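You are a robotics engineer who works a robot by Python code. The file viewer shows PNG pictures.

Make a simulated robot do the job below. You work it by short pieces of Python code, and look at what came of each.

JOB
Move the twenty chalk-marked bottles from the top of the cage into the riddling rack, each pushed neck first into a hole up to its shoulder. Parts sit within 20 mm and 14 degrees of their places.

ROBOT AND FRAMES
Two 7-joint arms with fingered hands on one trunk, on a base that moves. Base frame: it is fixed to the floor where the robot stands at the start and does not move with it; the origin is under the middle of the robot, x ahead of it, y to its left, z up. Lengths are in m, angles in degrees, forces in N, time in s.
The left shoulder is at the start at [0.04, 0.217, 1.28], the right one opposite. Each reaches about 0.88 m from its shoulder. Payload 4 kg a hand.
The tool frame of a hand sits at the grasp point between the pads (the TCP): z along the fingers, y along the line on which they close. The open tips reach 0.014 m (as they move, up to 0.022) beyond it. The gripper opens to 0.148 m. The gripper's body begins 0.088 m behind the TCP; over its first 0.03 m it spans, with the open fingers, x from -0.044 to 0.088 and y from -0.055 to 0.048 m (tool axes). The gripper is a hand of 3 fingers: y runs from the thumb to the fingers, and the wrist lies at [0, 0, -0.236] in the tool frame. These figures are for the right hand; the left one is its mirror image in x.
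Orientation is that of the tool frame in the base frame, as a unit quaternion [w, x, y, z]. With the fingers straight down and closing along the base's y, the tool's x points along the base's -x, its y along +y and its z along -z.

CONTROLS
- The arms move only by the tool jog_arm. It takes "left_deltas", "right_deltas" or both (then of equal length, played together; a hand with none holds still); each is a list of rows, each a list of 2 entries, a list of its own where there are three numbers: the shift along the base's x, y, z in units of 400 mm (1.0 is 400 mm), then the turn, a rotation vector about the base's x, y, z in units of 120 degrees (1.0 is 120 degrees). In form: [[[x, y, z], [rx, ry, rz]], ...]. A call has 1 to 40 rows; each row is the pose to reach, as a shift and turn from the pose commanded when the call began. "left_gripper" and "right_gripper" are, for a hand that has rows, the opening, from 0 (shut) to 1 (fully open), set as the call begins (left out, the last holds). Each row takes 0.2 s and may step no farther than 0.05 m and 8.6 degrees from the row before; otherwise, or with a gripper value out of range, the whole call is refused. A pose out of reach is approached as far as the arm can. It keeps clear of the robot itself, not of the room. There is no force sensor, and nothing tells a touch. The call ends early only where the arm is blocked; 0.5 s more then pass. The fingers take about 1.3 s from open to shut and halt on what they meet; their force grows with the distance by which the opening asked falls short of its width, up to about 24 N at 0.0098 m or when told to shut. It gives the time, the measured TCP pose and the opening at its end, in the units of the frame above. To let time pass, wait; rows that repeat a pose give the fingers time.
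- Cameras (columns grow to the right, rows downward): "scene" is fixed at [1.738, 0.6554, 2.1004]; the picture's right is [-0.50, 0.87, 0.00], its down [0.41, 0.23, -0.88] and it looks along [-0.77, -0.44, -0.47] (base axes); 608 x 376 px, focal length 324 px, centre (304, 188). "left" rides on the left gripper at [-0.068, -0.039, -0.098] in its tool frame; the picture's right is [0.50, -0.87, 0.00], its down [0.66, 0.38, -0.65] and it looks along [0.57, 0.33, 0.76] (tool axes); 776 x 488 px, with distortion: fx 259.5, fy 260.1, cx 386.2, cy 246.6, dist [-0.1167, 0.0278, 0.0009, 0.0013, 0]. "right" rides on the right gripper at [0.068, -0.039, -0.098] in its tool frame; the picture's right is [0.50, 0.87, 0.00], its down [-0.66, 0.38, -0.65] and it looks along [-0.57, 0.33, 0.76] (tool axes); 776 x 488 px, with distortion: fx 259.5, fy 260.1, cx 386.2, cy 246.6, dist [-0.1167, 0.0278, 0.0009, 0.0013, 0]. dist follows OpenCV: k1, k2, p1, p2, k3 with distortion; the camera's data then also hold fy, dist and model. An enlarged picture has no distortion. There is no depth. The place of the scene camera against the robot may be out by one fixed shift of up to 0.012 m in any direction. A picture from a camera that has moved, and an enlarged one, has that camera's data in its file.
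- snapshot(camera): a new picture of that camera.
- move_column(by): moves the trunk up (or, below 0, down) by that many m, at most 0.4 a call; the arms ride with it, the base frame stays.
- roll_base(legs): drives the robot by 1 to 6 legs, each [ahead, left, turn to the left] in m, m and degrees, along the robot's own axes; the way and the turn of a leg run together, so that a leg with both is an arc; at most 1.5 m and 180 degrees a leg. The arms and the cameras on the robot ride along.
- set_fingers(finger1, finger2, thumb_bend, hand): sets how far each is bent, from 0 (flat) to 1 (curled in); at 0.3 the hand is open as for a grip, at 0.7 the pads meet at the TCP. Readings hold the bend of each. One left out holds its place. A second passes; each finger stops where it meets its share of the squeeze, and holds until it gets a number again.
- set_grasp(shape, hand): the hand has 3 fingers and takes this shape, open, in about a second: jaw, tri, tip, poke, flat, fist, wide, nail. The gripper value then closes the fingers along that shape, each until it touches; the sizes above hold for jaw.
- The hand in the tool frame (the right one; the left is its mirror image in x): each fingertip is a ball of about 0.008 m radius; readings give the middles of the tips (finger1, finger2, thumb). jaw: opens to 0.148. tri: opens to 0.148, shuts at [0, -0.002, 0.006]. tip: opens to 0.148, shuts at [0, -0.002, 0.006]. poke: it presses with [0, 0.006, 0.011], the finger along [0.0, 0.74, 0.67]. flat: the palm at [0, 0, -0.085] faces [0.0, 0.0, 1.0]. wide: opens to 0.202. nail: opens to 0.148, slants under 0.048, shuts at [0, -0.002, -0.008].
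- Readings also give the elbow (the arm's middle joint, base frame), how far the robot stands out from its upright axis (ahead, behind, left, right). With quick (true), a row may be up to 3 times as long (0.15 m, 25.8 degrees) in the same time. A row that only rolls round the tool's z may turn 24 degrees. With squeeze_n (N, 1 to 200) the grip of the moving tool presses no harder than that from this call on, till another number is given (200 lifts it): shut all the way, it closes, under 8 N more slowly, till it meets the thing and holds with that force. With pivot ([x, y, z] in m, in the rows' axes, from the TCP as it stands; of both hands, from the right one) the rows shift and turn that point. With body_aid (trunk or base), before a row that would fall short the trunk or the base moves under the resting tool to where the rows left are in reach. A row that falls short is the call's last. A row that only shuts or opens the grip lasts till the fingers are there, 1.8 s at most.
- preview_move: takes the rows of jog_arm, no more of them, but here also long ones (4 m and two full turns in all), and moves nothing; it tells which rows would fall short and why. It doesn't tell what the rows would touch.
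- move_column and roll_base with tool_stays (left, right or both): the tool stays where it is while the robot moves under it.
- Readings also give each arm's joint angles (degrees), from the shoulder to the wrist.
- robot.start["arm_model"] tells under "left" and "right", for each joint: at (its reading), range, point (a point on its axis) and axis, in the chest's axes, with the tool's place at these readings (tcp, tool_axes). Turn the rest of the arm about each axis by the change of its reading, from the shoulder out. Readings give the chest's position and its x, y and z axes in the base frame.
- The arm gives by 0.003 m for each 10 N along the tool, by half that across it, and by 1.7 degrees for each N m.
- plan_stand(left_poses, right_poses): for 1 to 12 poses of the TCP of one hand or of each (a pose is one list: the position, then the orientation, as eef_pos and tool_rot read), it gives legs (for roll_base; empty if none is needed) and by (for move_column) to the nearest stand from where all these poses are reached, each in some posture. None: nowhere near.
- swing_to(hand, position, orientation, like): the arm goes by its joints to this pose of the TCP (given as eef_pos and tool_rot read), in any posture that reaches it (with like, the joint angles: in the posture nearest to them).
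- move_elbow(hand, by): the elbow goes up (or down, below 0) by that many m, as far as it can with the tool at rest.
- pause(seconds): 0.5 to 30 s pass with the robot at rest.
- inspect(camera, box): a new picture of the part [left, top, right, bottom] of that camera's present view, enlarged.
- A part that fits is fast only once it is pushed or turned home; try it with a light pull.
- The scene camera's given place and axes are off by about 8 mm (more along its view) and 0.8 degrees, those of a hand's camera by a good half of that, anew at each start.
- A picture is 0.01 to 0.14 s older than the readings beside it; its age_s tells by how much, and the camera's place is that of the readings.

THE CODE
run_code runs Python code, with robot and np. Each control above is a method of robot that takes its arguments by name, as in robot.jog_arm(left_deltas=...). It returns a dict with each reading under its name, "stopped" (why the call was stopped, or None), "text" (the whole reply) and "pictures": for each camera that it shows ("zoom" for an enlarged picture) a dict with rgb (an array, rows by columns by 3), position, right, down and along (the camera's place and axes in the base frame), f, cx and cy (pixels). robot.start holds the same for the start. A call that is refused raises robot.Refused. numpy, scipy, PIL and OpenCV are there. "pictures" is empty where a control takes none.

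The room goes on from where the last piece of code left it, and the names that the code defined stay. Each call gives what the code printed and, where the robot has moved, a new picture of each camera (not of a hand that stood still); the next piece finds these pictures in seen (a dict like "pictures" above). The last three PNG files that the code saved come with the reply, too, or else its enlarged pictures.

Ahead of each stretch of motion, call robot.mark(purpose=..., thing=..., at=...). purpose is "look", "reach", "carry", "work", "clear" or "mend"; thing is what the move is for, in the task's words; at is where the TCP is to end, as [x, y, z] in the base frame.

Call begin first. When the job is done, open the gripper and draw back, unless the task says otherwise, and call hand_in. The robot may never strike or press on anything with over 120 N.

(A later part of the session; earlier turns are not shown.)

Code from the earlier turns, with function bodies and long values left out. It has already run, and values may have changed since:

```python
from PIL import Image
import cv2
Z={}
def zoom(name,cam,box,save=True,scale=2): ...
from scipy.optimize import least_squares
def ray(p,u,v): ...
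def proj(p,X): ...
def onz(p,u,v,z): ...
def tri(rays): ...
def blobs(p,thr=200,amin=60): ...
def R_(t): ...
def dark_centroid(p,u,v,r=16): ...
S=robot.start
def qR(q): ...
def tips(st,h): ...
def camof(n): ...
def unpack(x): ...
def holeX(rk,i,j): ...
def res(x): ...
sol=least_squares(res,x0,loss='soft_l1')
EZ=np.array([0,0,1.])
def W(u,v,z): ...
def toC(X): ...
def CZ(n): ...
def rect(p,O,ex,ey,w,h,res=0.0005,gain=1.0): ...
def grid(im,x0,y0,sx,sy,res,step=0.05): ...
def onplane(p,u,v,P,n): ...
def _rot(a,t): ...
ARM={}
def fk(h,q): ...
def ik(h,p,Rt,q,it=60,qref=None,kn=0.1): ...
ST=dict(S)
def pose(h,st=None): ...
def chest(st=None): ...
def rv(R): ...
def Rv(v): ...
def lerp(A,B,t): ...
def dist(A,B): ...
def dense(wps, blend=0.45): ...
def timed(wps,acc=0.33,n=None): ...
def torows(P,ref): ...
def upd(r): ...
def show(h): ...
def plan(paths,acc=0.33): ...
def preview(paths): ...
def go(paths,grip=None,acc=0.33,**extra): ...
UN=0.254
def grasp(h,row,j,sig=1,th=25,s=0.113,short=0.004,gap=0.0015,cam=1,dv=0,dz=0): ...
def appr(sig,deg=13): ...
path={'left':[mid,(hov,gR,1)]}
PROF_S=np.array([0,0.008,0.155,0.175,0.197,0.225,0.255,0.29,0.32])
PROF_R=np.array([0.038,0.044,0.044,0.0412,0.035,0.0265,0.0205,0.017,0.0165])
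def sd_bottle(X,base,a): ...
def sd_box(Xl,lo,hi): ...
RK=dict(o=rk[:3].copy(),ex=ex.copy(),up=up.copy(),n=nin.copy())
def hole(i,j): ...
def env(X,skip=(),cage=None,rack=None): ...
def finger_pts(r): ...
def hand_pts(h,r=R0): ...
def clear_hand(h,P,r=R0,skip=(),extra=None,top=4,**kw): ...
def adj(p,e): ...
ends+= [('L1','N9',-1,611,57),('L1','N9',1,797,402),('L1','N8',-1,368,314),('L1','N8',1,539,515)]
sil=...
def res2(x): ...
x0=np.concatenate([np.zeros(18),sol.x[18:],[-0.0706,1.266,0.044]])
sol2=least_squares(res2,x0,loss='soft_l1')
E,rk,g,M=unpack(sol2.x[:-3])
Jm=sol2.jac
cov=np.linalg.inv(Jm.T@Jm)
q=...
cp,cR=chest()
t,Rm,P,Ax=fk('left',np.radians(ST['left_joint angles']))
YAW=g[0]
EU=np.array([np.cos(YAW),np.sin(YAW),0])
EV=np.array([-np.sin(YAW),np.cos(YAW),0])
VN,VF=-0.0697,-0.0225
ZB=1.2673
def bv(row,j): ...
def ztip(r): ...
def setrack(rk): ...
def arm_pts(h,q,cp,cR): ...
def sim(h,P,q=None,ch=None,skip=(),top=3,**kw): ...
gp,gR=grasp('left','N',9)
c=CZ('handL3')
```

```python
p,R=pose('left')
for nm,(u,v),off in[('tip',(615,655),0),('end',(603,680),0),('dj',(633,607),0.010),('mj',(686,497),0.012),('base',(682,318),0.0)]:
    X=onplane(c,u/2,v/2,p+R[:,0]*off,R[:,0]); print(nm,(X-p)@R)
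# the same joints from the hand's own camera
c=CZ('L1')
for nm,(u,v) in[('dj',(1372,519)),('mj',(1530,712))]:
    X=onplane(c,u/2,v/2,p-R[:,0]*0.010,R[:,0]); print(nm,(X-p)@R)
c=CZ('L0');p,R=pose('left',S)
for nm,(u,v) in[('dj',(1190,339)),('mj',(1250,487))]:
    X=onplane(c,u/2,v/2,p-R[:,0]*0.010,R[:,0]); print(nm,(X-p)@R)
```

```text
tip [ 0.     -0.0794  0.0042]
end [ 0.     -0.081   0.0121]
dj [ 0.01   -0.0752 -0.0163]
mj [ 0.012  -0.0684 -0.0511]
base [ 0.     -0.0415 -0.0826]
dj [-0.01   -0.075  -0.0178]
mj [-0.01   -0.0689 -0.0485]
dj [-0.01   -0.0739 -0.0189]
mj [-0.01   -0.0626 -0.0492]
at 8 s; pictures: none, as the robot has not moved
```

```python
def finger_pts(r):
    t=(0.082-r)/0.0063
    dj=np.array([0.075-0.002*t,-0.017]);mj=np.array([0.0626+0.005*min(t,1)+0.002*max(t-1,0),-0.05]);tp=np.array([r,0.006]);b=np.array([0.04,-0.085])
    return np.array([[*tp,0.0085],[*(tp+dj)/2,0.009],[*dj,0.009],[*(dj*2+mj)/3,0.0095],[*(dj+2*mj)/3,0.0095],[*mj,0.012],[*(2*mj+b)/3,0.012],[*(mj+2*b)/3,0.012]])
gp,gR=grasp('left','N',9,short=0.005)
print(clear_hand('left',timed([(*pose('left'),1),(gp,gR,0.4)])))
r=go({'left':[(gp,gR,0.3)]})
p,R=pose('left');print('to target (tool, mm)',1000*(p-gp)@R,np.degrees(rv(R@gR.T))@R,ST['left_fingertips'])
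zoom('handL4','scene',[362,185,422,225])
```

```text
[('N8', (0.0015, 4, 10)), ('lowN', (0.0023, 4, 20)), ('N9', (0.0027, 4, 10)), ('F8', (0.0131, 4, 0))]
left C [0.3677 0.3424 1.2859] err(tool) mm [-2.2  1.4 -3.7] deg [-0.07 -0.29 -0.27] w 0.1345 q [150.1, 63.1, -129.2, 100.9, -76.8, 109.3, 84.7] elb [0.1141 0.5379 1.432 ] t 10.1
to target (tool, mm) [ 0.6763  0.5439 -1.2773] [ 0.2515 -0.4193 -0.097 ] [[-0.0646, 0.0373, 0.0059], [0.0665, 0.038, 0.0061], [-0.0001, -0.0757, 0.0055]]
handL4 {'position': array([1.738 , 0.6554, 2.1004]), 'right': array([-0.4956,  0.8685,  0.    ]), 'down': array([ 0.4051,  0.2311, -0.8846]), 'along': array([-0.7683, -0.4384, -0.4664]), 'f': 3041.0, 'cx': -523.2, 'cy': 28.2, 'age_s': 0.067} (376, 608, 3)
at 10 s; pictures: scene, left, handL4.png
```

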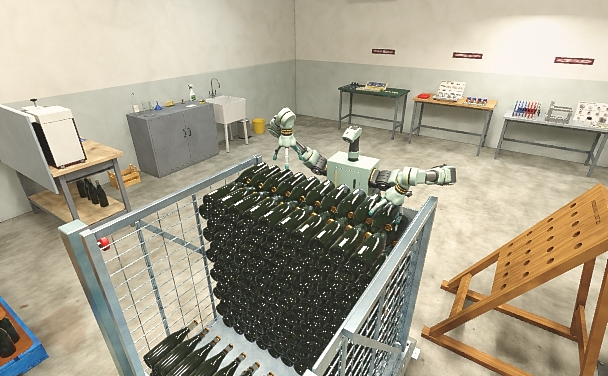

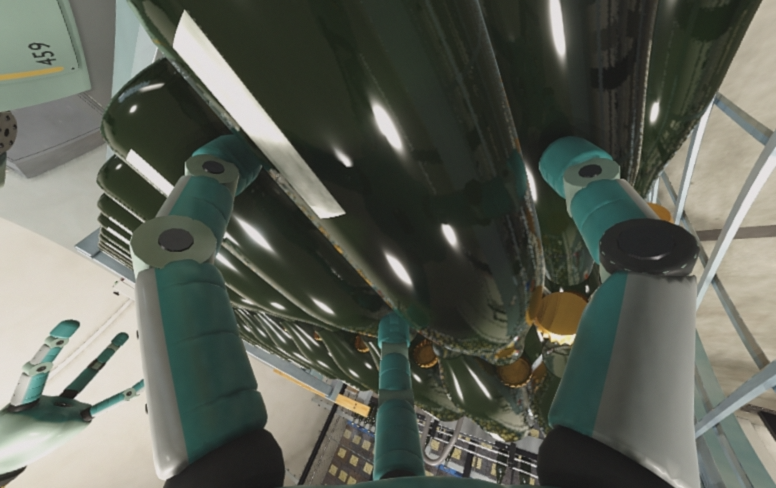

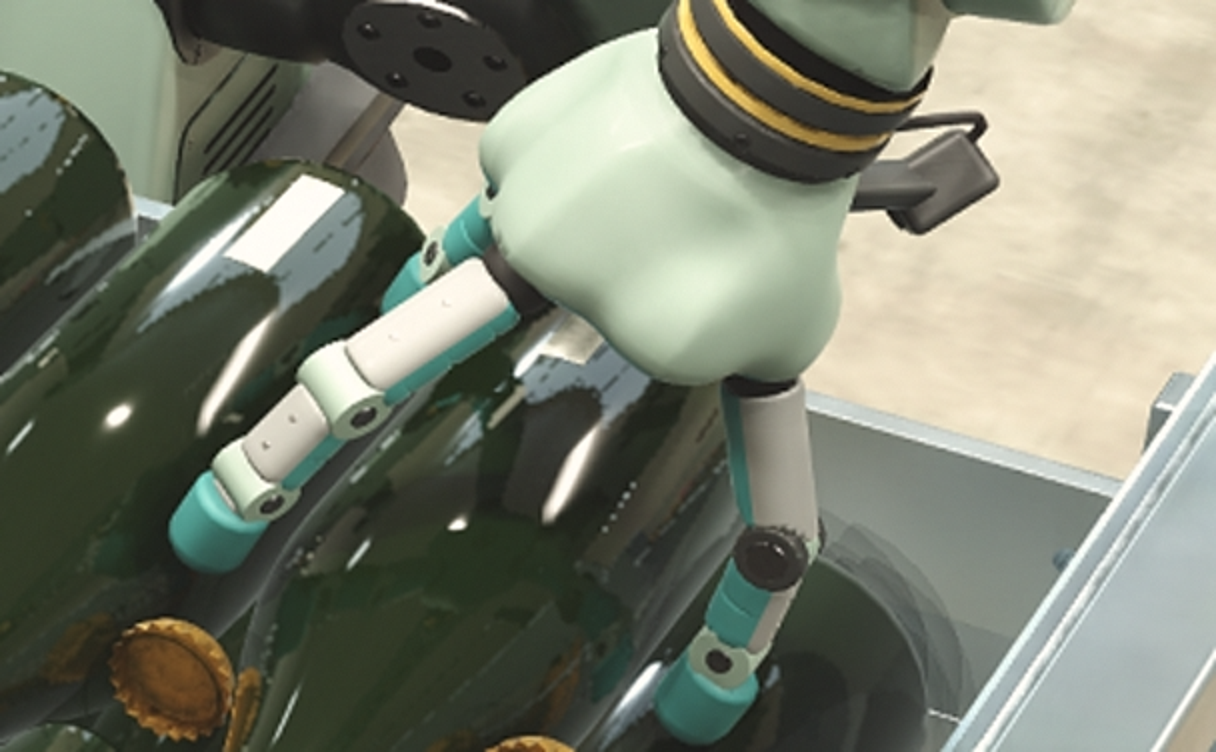

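```python
ZR=[[0,0,0],[0,0,0]]
def grip(h,val,n=1,**kw):
    r=upd(robot.jog_arm(**{h+'_deltas':[ZR]*n,h+'_gripper':val},**kw));show(h);print('  tips',ST[h+'_fingertips'],ST[h+'_bend']);return r
r=grip('left',0.0);print(r['text'][-300:])
Z['Lg0']=robot.snapshot(camera='left')['pictures']['left']
robot.mark(purpose='carry',thing='chalk-marked bottle 1',at=list(map(float,hole(0,2)-RK['n']*0.13)))
p,R=pose('left')
r=go({'left':[(p+0.025*appr(1,8),R,0.2)]});print(ST['left_fingertips'])
Z['Lg1']=robot.snapshot(camera='left')['pictures']['left']
zoom('handL5','scene',[352,180,432,232])
```

```text
left C [0.3682 0.3416 1.2846] err(tool) mm [-1.6  1.6 -2.1] deg [-0.07 -0.26 -0.38] w 0.1037 q [150.0, 63.1, -129.3, 100.6, -76.8, 109.4, 84.6] elb [0.1129 0.5419 1.435 ] t 12.8
  tips [[-0.0436, 0.0297, 0.0053], [0.0487, 0.0304, 0.0056], [0.0002, -0.0674, 0.0059]] [0.46, 0.43, 0.39]
ts allow a turn about the tool's z of: [250.0, -90.0]
trunk travel left (down, up): [-0.45, 0.056]
robot x, y, heading: [0.0009, 0.0029, -0.2]
stands out: [0.472, 0.276, 0.609, 0.484]
chest position: [0.0048, 0.0012, 1.28]
chest axes: [[1.0, 0.0, -0.0032], [0.0, 1.0, -0.0003], [0.0032, 0.0003, 1.0]]
left C [0.3677 0.3507 1.3114] err(tool) mm [-2.1 -2.6 -6.3] deg [ 0.06  0.29 -0.26] w 0.0705 q [148.5, 62.3, -123.8, 96.6, -80.3, 116.4, 81.8] elb [0.1179 0.5362 1.4369] t 14.0
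[[-0.0158, 0.017, 0.0012], [0.0182, 0.0183, 0.0012], [-0.0003, -0.0556, 0.0053]]
handL5 {'position': array([1.738 , 0.6554, 2.1004]), 'right': array([-0.4956,  0.8685,  0.    ]), 'down': array([ 0.4051,  0.2311, -0.8846]), 'along': array([-0.7683, -0.4384, -0.4664]), 'f': 2339.3, 'cx': -332.3, 'cy': 57.8, 'age_s': 0.061} (376, 608, 3)
at 14 s; pictures: scene, left, handL5.png
```

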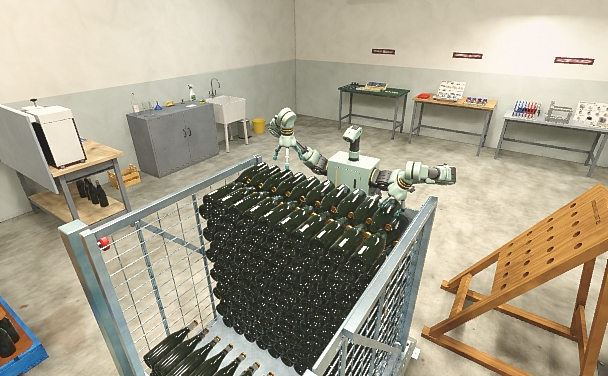

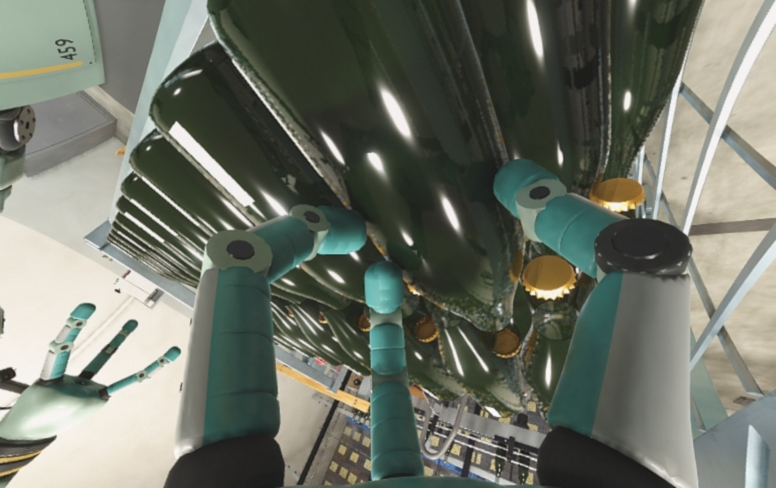

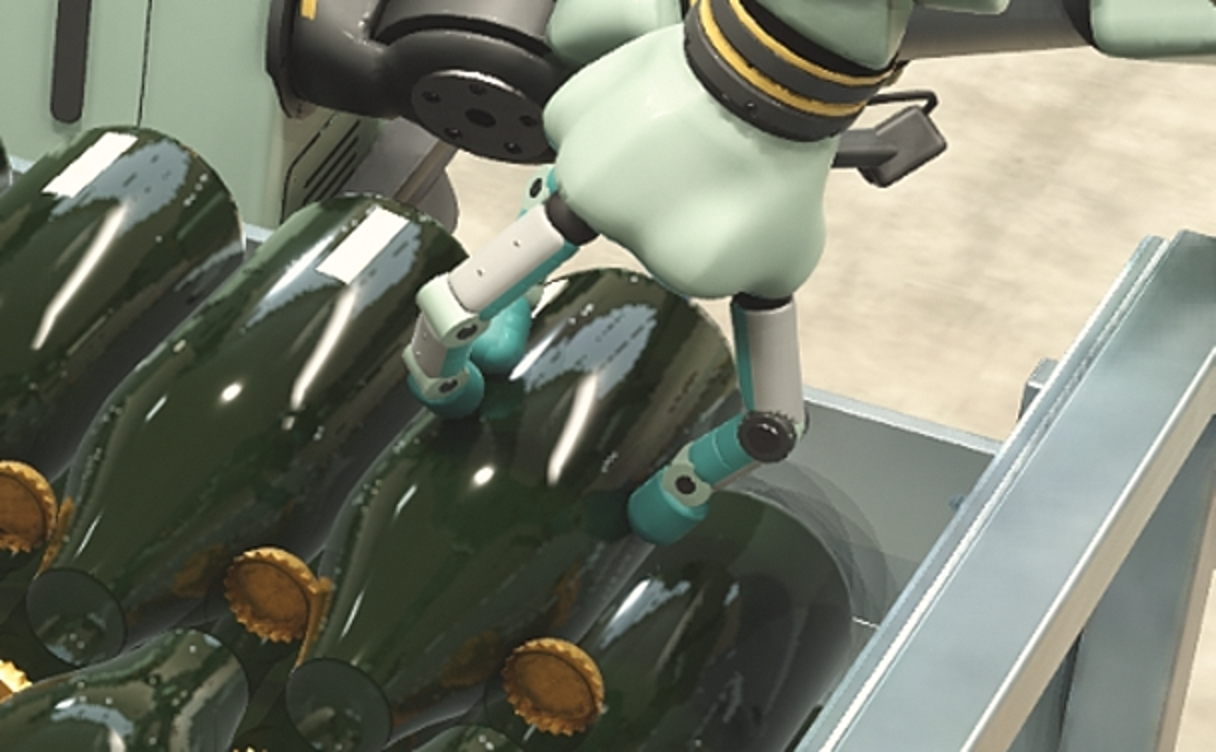

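```python
def overlay(p,cam,items,name,scale=2,gain=1.0):
    c=adj(p,E[cam]);im=np.array(Image.fromarray(np.clip(p['rgb']*gain,0,255).astype(np.uint8)).resize((p['rgb'].shape[1]*scale,p['rgb'].shape[0]*scale),Image.BICUBIC))
    for X,col in items:
        X=np.atleast_2d(X);ok=(X-c['position'])@c['along']>0.02
        for u,v in proj(c,X[ok])*scale:
            if abs(u)<5000 and abs(v)<5000: cv2.circle(im,(int(u),int(v)),1 if len(X)>5 else 4,col,-1)
    Image.fromarray(im).save(name+'.png')
def silh(p,cam,base,a):
    c=adj(p,E[cam]);o=c['position'];out=[]
    ss=np.linspace(0,0.32,65);rr=np.interp(ss,PROF_S,PROF_R);sl=np.gradient(rr,ss)
    d=o-base;so=d@a;e1=d-so*a;D=np.linalg.norm(e1);e1/=D;e2=np.cross(a,e1)
    for s,r,k in zip(ss,rr,sl):
        ca=(r+k*(so-s))/D
        if abs(ca)<1:
            for sg in(1,-1): out.append(base+a*s+r*(ca*e1+sg*np.sqrt(1-ca*ca)*e2))
    for t in np.linspace(0,2*np.pi,30):
        out.append(base+a*0.32+0.015*(np.cos(t)*e1+np.sin(t)*e2))
        out.append(base+a*0.008+0.044*(np.cos(t)*e1+np.sin(t)*e2))
    return np.array(out)
for n in('Lg0','Lg1'):
    overlay(Z[n],'L',[(silh(Z[n],'L',W(UN,bv('N',j),ZB),EU),(255,0,0) if j==9 else (0,255,255)) for j in(8,9)],n,gain=1.6)
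```

```text
at 14 s; pictures: Lg0.png, Lg1.png
```

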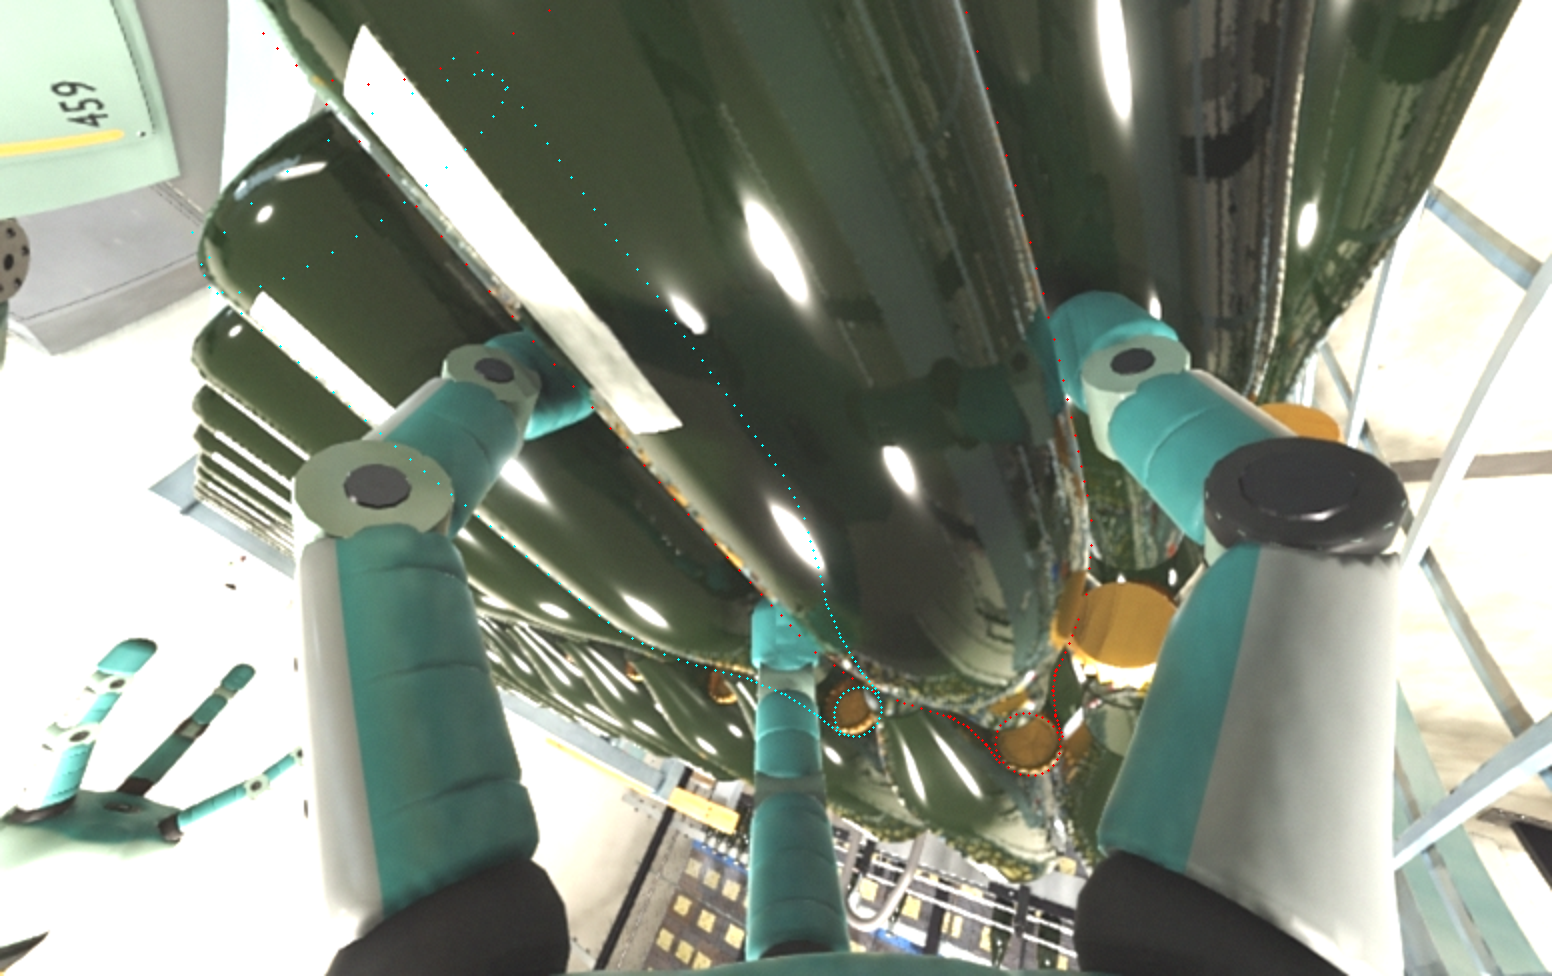

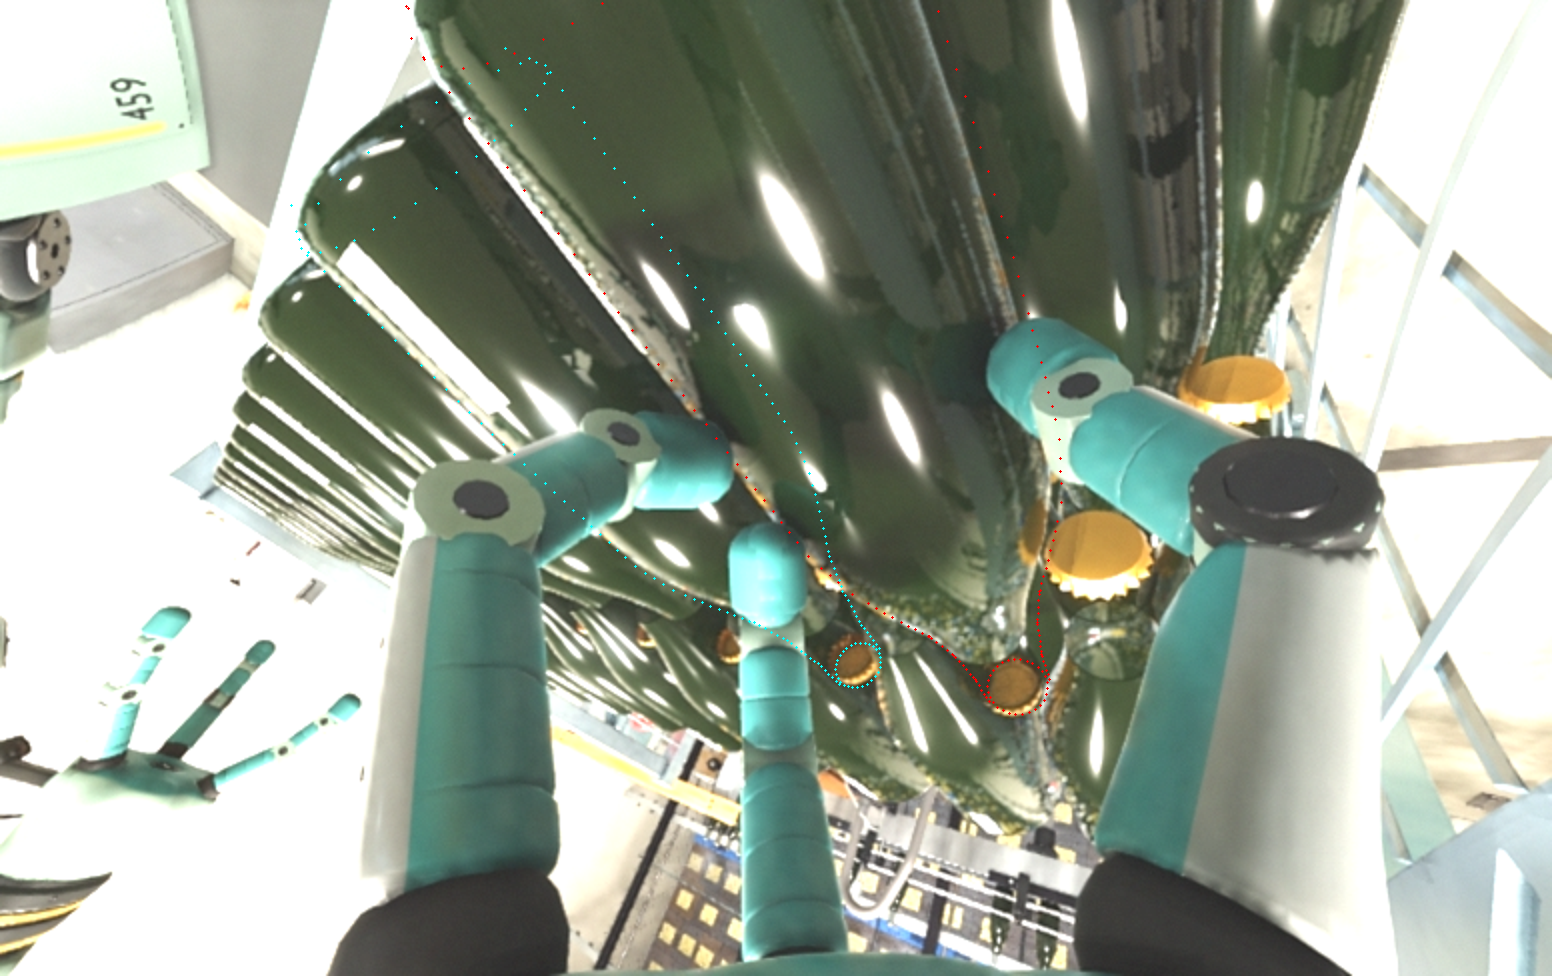

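```python
robot.mark(purpose='mend',thing='chalk-marked bottle 1',at=list(map(float,gp)))
r=grip('left',0.913)
gp,gR=grasp('left','N',9,short=0.002,gap=0.0005)
r=go({'left':[(gp,gR,0.2)]})
p,R=pose('left');print('to target (tool, mm)',1000*(p-gp)@R,np.degrees(rv(R@gR.T))@R,ST['left_fingertips'])
Z['Lg0']=robot.snapshot(camera='left')['pictures']['left']
def fing(h,**kw):
    r=upd(robot.set_fingers(hand=h,**kw));show(h);print('  tips',ST[h+'_fingertips'],ST[h+'_bend']);return r
r=fing('left',thumb_bend=0.7);print(r['text'][:200])
Z['Lg1']=robot.snapshot(camera='left')['pictures']['left']
for n in('Lg0','Lg1'):
    overlay(Z[n],'L',[(silh(Z[n],'L',W(UN,bv('N',j),ZB),EU),(255,0,0) if j==9 else (0,255,255)) for j in(8,9)],n,gain=1.6)
```

```text
left C [0.3699 0.3469 1.3084] err(tool) mm [ 0.  -0.4 -2. ] deg [-0.18 -0.42 -0.18] w 0.1359 q [148.2, 62.6, -123.9, 97.3, -79.9, 115.7, 82.3] elb [0.1173 0.5374 1.4336] t 15.4
  tips [[-0.0654, 0.038, 0.0065], [0.065, 0.0367, 0.0057], [0.0005, -0.0758, 0.0063]] [0.33, 0.34, 0.34]
left C [0.3663 0.342  1.2837] err(tool) mm [-0.6  0.6 -4.1] deg [-0.14 -0.48  0.27] w 0.1353 q [146.2, 65.3, -123.2, 102.1, -79.9, 111.2, 85.8] elb [0.1159 0.5453 1.417 ] t 16.8
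to target (tool, mm) [-0.6771  1.0697 -2.0675] [ 0.0464 -0.0635  0.4509] [[-0.0657, 0.0371, 0.0058], [0.065, 0.0367, 0.0057], [0.0, -0.0752, 0.0057]]
left C [0.365  0.3433 1.282 ] err(tool) mm [-1.9 -1.3 -3.1] deg [-0.13 -0.35  0.18] w 0.1077 q [146.1, 65.3, -123.2, 102.2, -80.0, 111.1, 85.9] elb [0.1159 0.5453 1.417 ] t 18.2
  tips [[-0.0657, 0.0371, 0.0058], [0.065, 0.0367, 0.0057], [0.0007, -0.0655, 0.0078]] [0.33, 0.34, 0.35]
clock: 18.2
left_eef_pos: [0.3874, 0.3178, 1.282]
left_tool_rot: [0.216, 0.976, -0.036, -0.006]
left_gripper_width: 0.1077
left_shape: fingers
left_bend: [0.33, 0.34, 0.35]
left_fingertips: [[-0.0657,
at 18 s; pictures: scene, left, Lg0.png, Lg1.png
```

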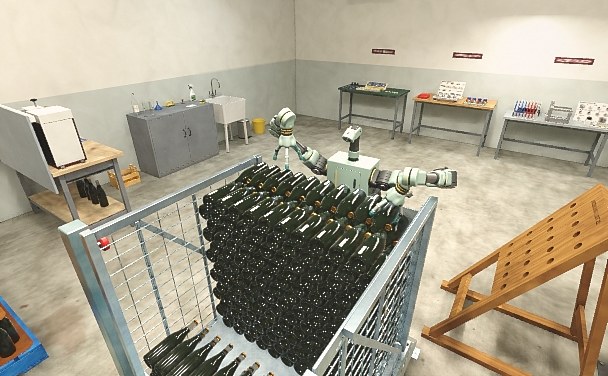

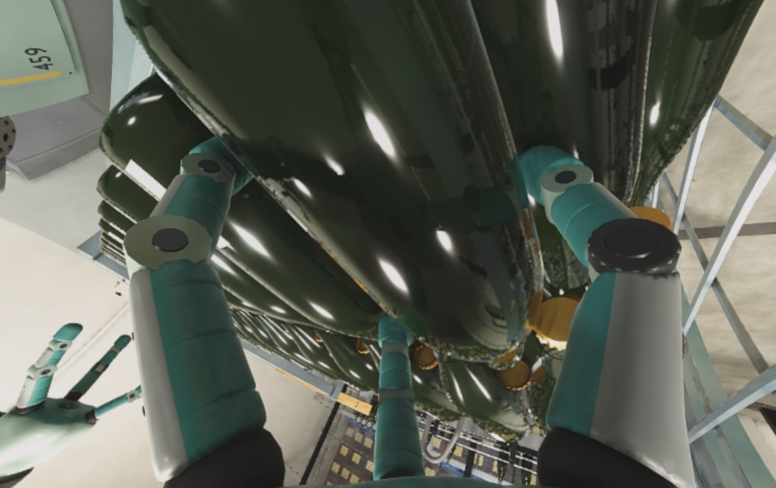

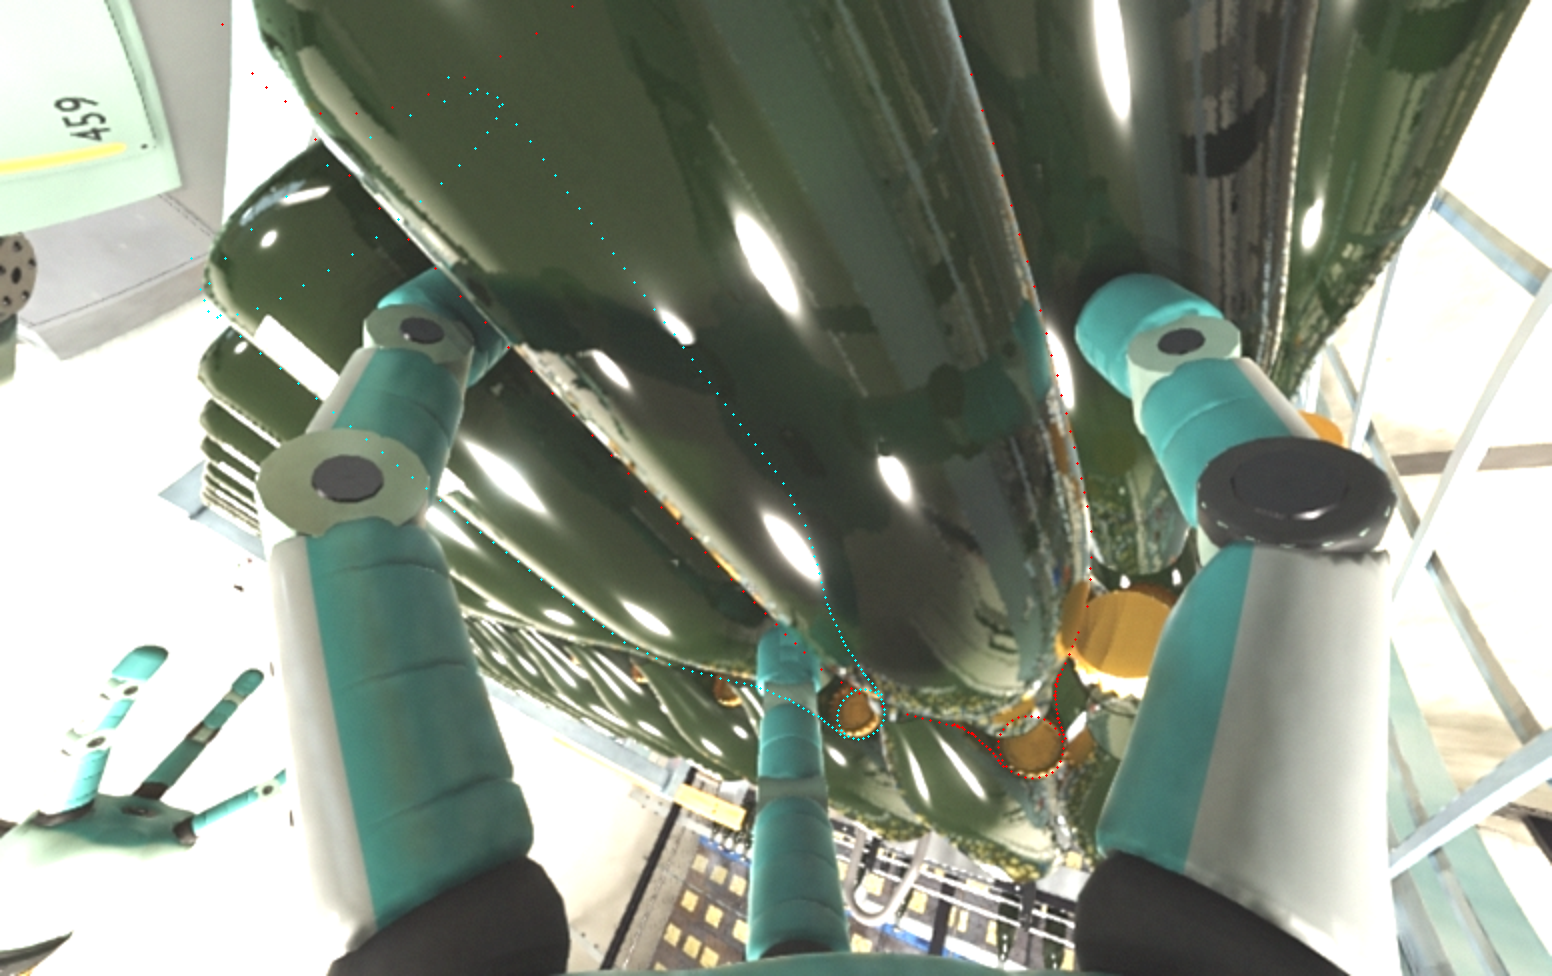

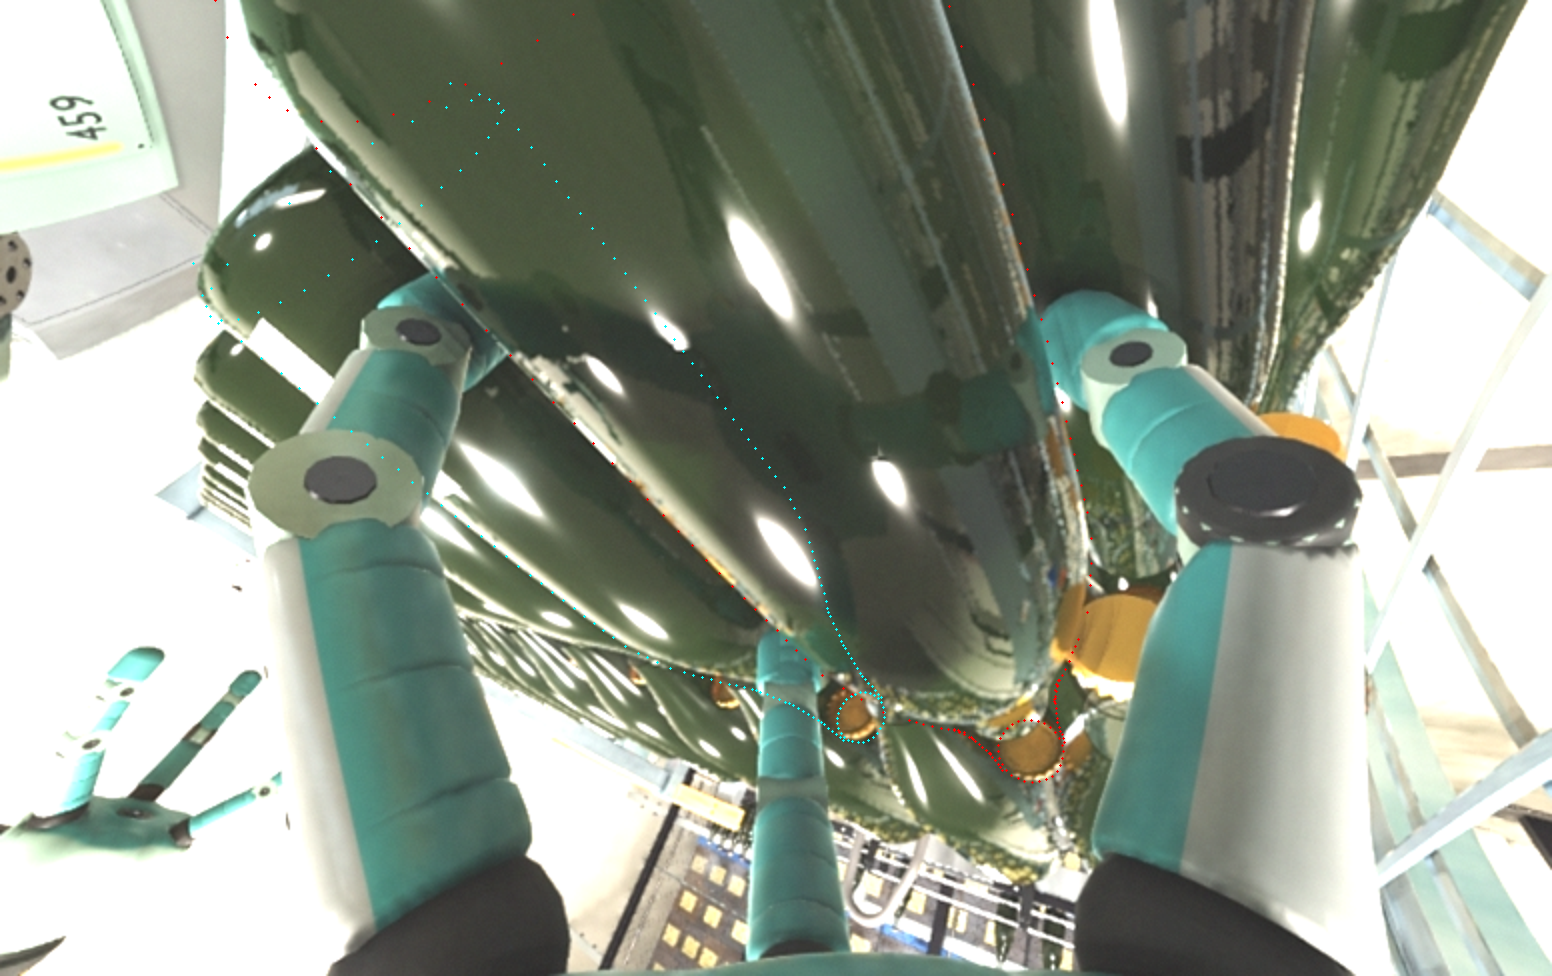

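```python
robot.mark(purpose='carry',thing='chalk-marked bottle 1',at=list(map(float,hole(0,2)-RK['n']*0.13)))
p,R=pose('left');pg,Rg=p,R
r=go({'left':[(p+0.025*appr(1,15),R,0.15)]});print(ST['left_fingertips'],ST['left_bend'])
Z['Lg2']=robot.snapshot(camera='left')['pictures']['left']
p,R=pose('left');b0=W(UN,bv('N',9),ZB);HB={'left':((b0-pg)@Rg,EU@Rg)};print(HB)
n='Lg2';overlay(Z[n],'L',[(silh(Z[n],'L',W(UN,bv('N',8),ZB),EU),(0,255,255)),(silh(Z[n],'L',p+R@HB['left'][0],R@HB['left'][1]),(255,0,0))],n,gain=1.6)
zoom('handL5','scene',[352,180,432,232])
```

```text
left C [0.3641 0.3508 1.3062] err(tool) mm [-2.8 -2.2 -3.6] deg [-0.13 -0.18 -0.02] w 0.1043 q [148.2, 64.1, -123.1, 98.3, -81.0, 116.1, 82.4] elb [0.1138 0.5426 1.4273] t 19.6
[[-0.0646, 0.0385, 0.0064], [0.065, 0.0367, 0.0057], [0.0009, -0.0622, 0.0071]] [0.34, 0.34, 0.36]
{'left': (array([-0.1111, -0.0146,  0.009 ]), array([ 1.    , -0.0064,  0.0013]))}
handL5 {'position': array([1.738 , 0.6554, 2.1004]), 'right': array([-0.4956,  0.8685,  0.    ]), 'down': array([ 0.4051,  0.2311, -0.8846]), 'along': array([-0.7683, -0.4384, -0.4664]), 'f': 2339.3, 'cx': -332.3, 'cy': 57.8, 'age_s': 0.053} (376, 608, 3)
at 20 s; pictures: scene, left, Lg2.png, handL5.png
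```

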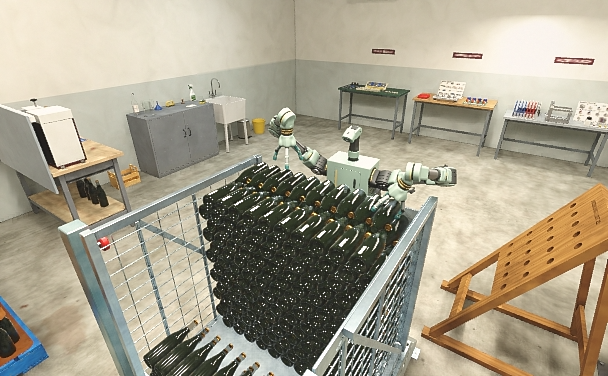

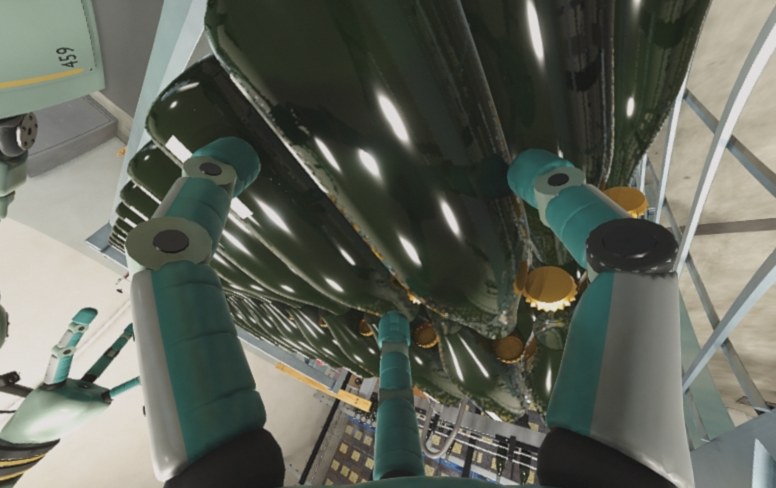

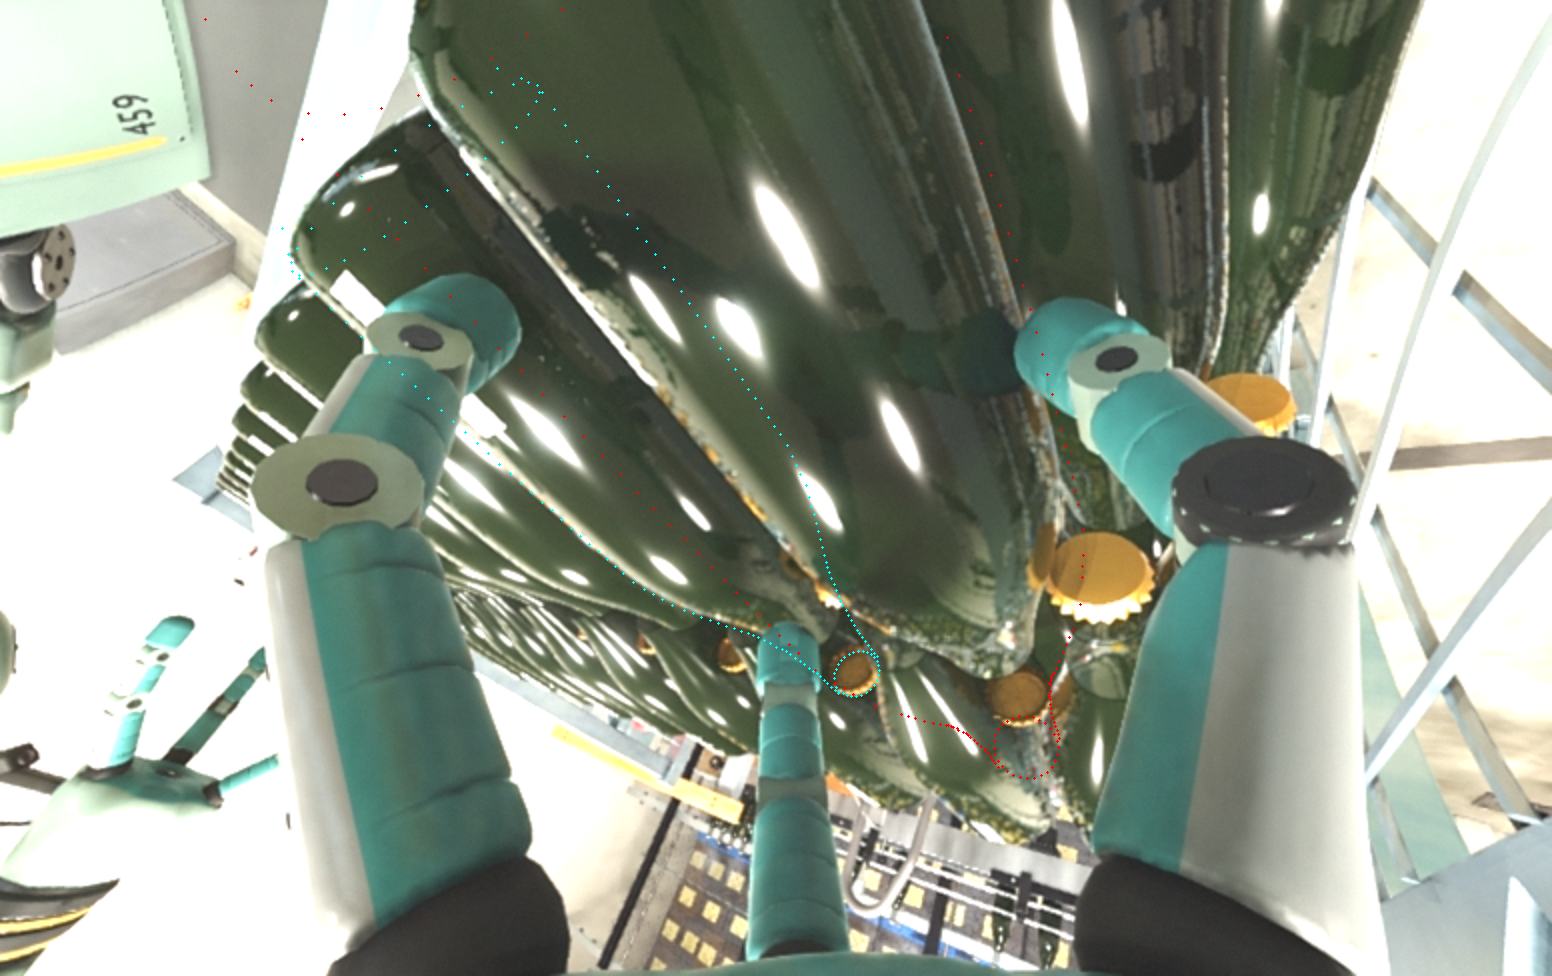

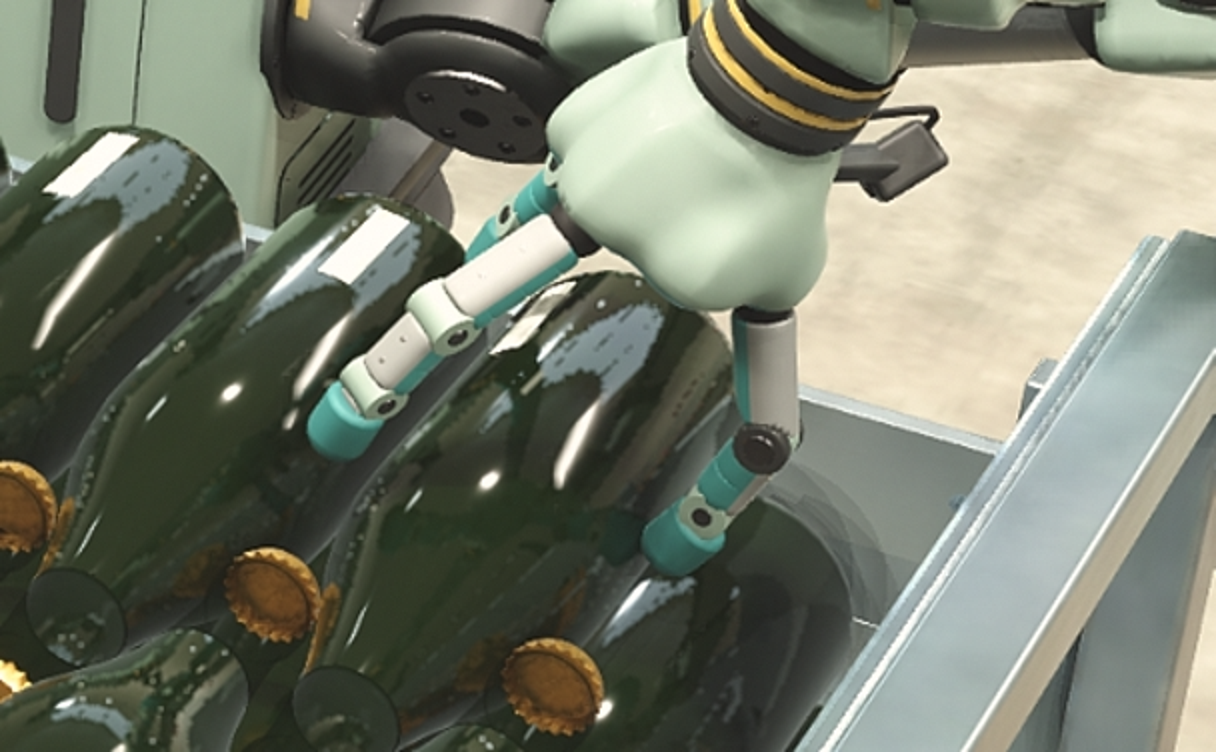

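```python
robot.mark(purpose='mend',thing='chalk-marked bottle 1',at=list(map(float,gp)))
gp,gR=grasp('left','N',9,short=0.002,gap=0.0005)
p,R=pose('left')
r=go({'left':[(p-0.001*EZ,R,0.003),(gp,gR,0.25,0.002),(gp+0.0055*EV,gR,0.1)]},grip={'left':0.913})
p,R=pose('left');print('to target (tool, mm)',1000*(p-gp)@R,np.degrees(rv(R@gR.T))@R,ST['left_fingertips'])
Z['Lg0']=robot.snapshot(camera='left')['pictures']['left']
r=fing('left',thumb_bend=0.7)
Z['Lg1']=robot.snapshot(camera='left')['pictures']['left']
for n in('Lg0','Lg1'):
    overlay(Z[n],'L',[(silh(Z[n],'L',W(UN,bv('N',j),ZB),EU),(255,0,0) if j==9 else (0,255,255)) for j in(8,9)],n,gain=1.6)
```

```text
left C [0.3672 0.3446 1.2819] err(tool) mm [-2.6  0.6 -2.9] deg [0.14 0.04 0.15] w 0.1356 q [145.3, 65.4, -122.4, 101.6, -80.8, 111.7, 85.5] elb [0.1143 0.5456 1.4152] t 21.8
to target (tool, mm) [ 0.2386 -2.1212 -1.5527] [0.2751 0.2269 0.1636] [[-0.0663, 0.0375, 0.0064], [0.065, 0.0367, 0.0057], [-0.0004, -0.0747, 0.0059]]
left C [0.3667 0.3457 1.2792] err(tool) mm [-3.2 -1.5 -0.9] deg [0.15 0.18 0.06] w 0.1054 q [145.3, 65.6, -122.5, 101.7, -80.7, 111.5, 85.6] elb [0.1159 0.5476 1.4152] t 23.1
  tips [[-0.0663, 0.0379, 0.0055], [0.065, 0.0367, 0.0057], [-0.0002, -0.0629, 0.0067]] [0.33, 0.34, 0.36]
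at 23 s; pictures: scene, left, Lg0.png, Lg1.png
```

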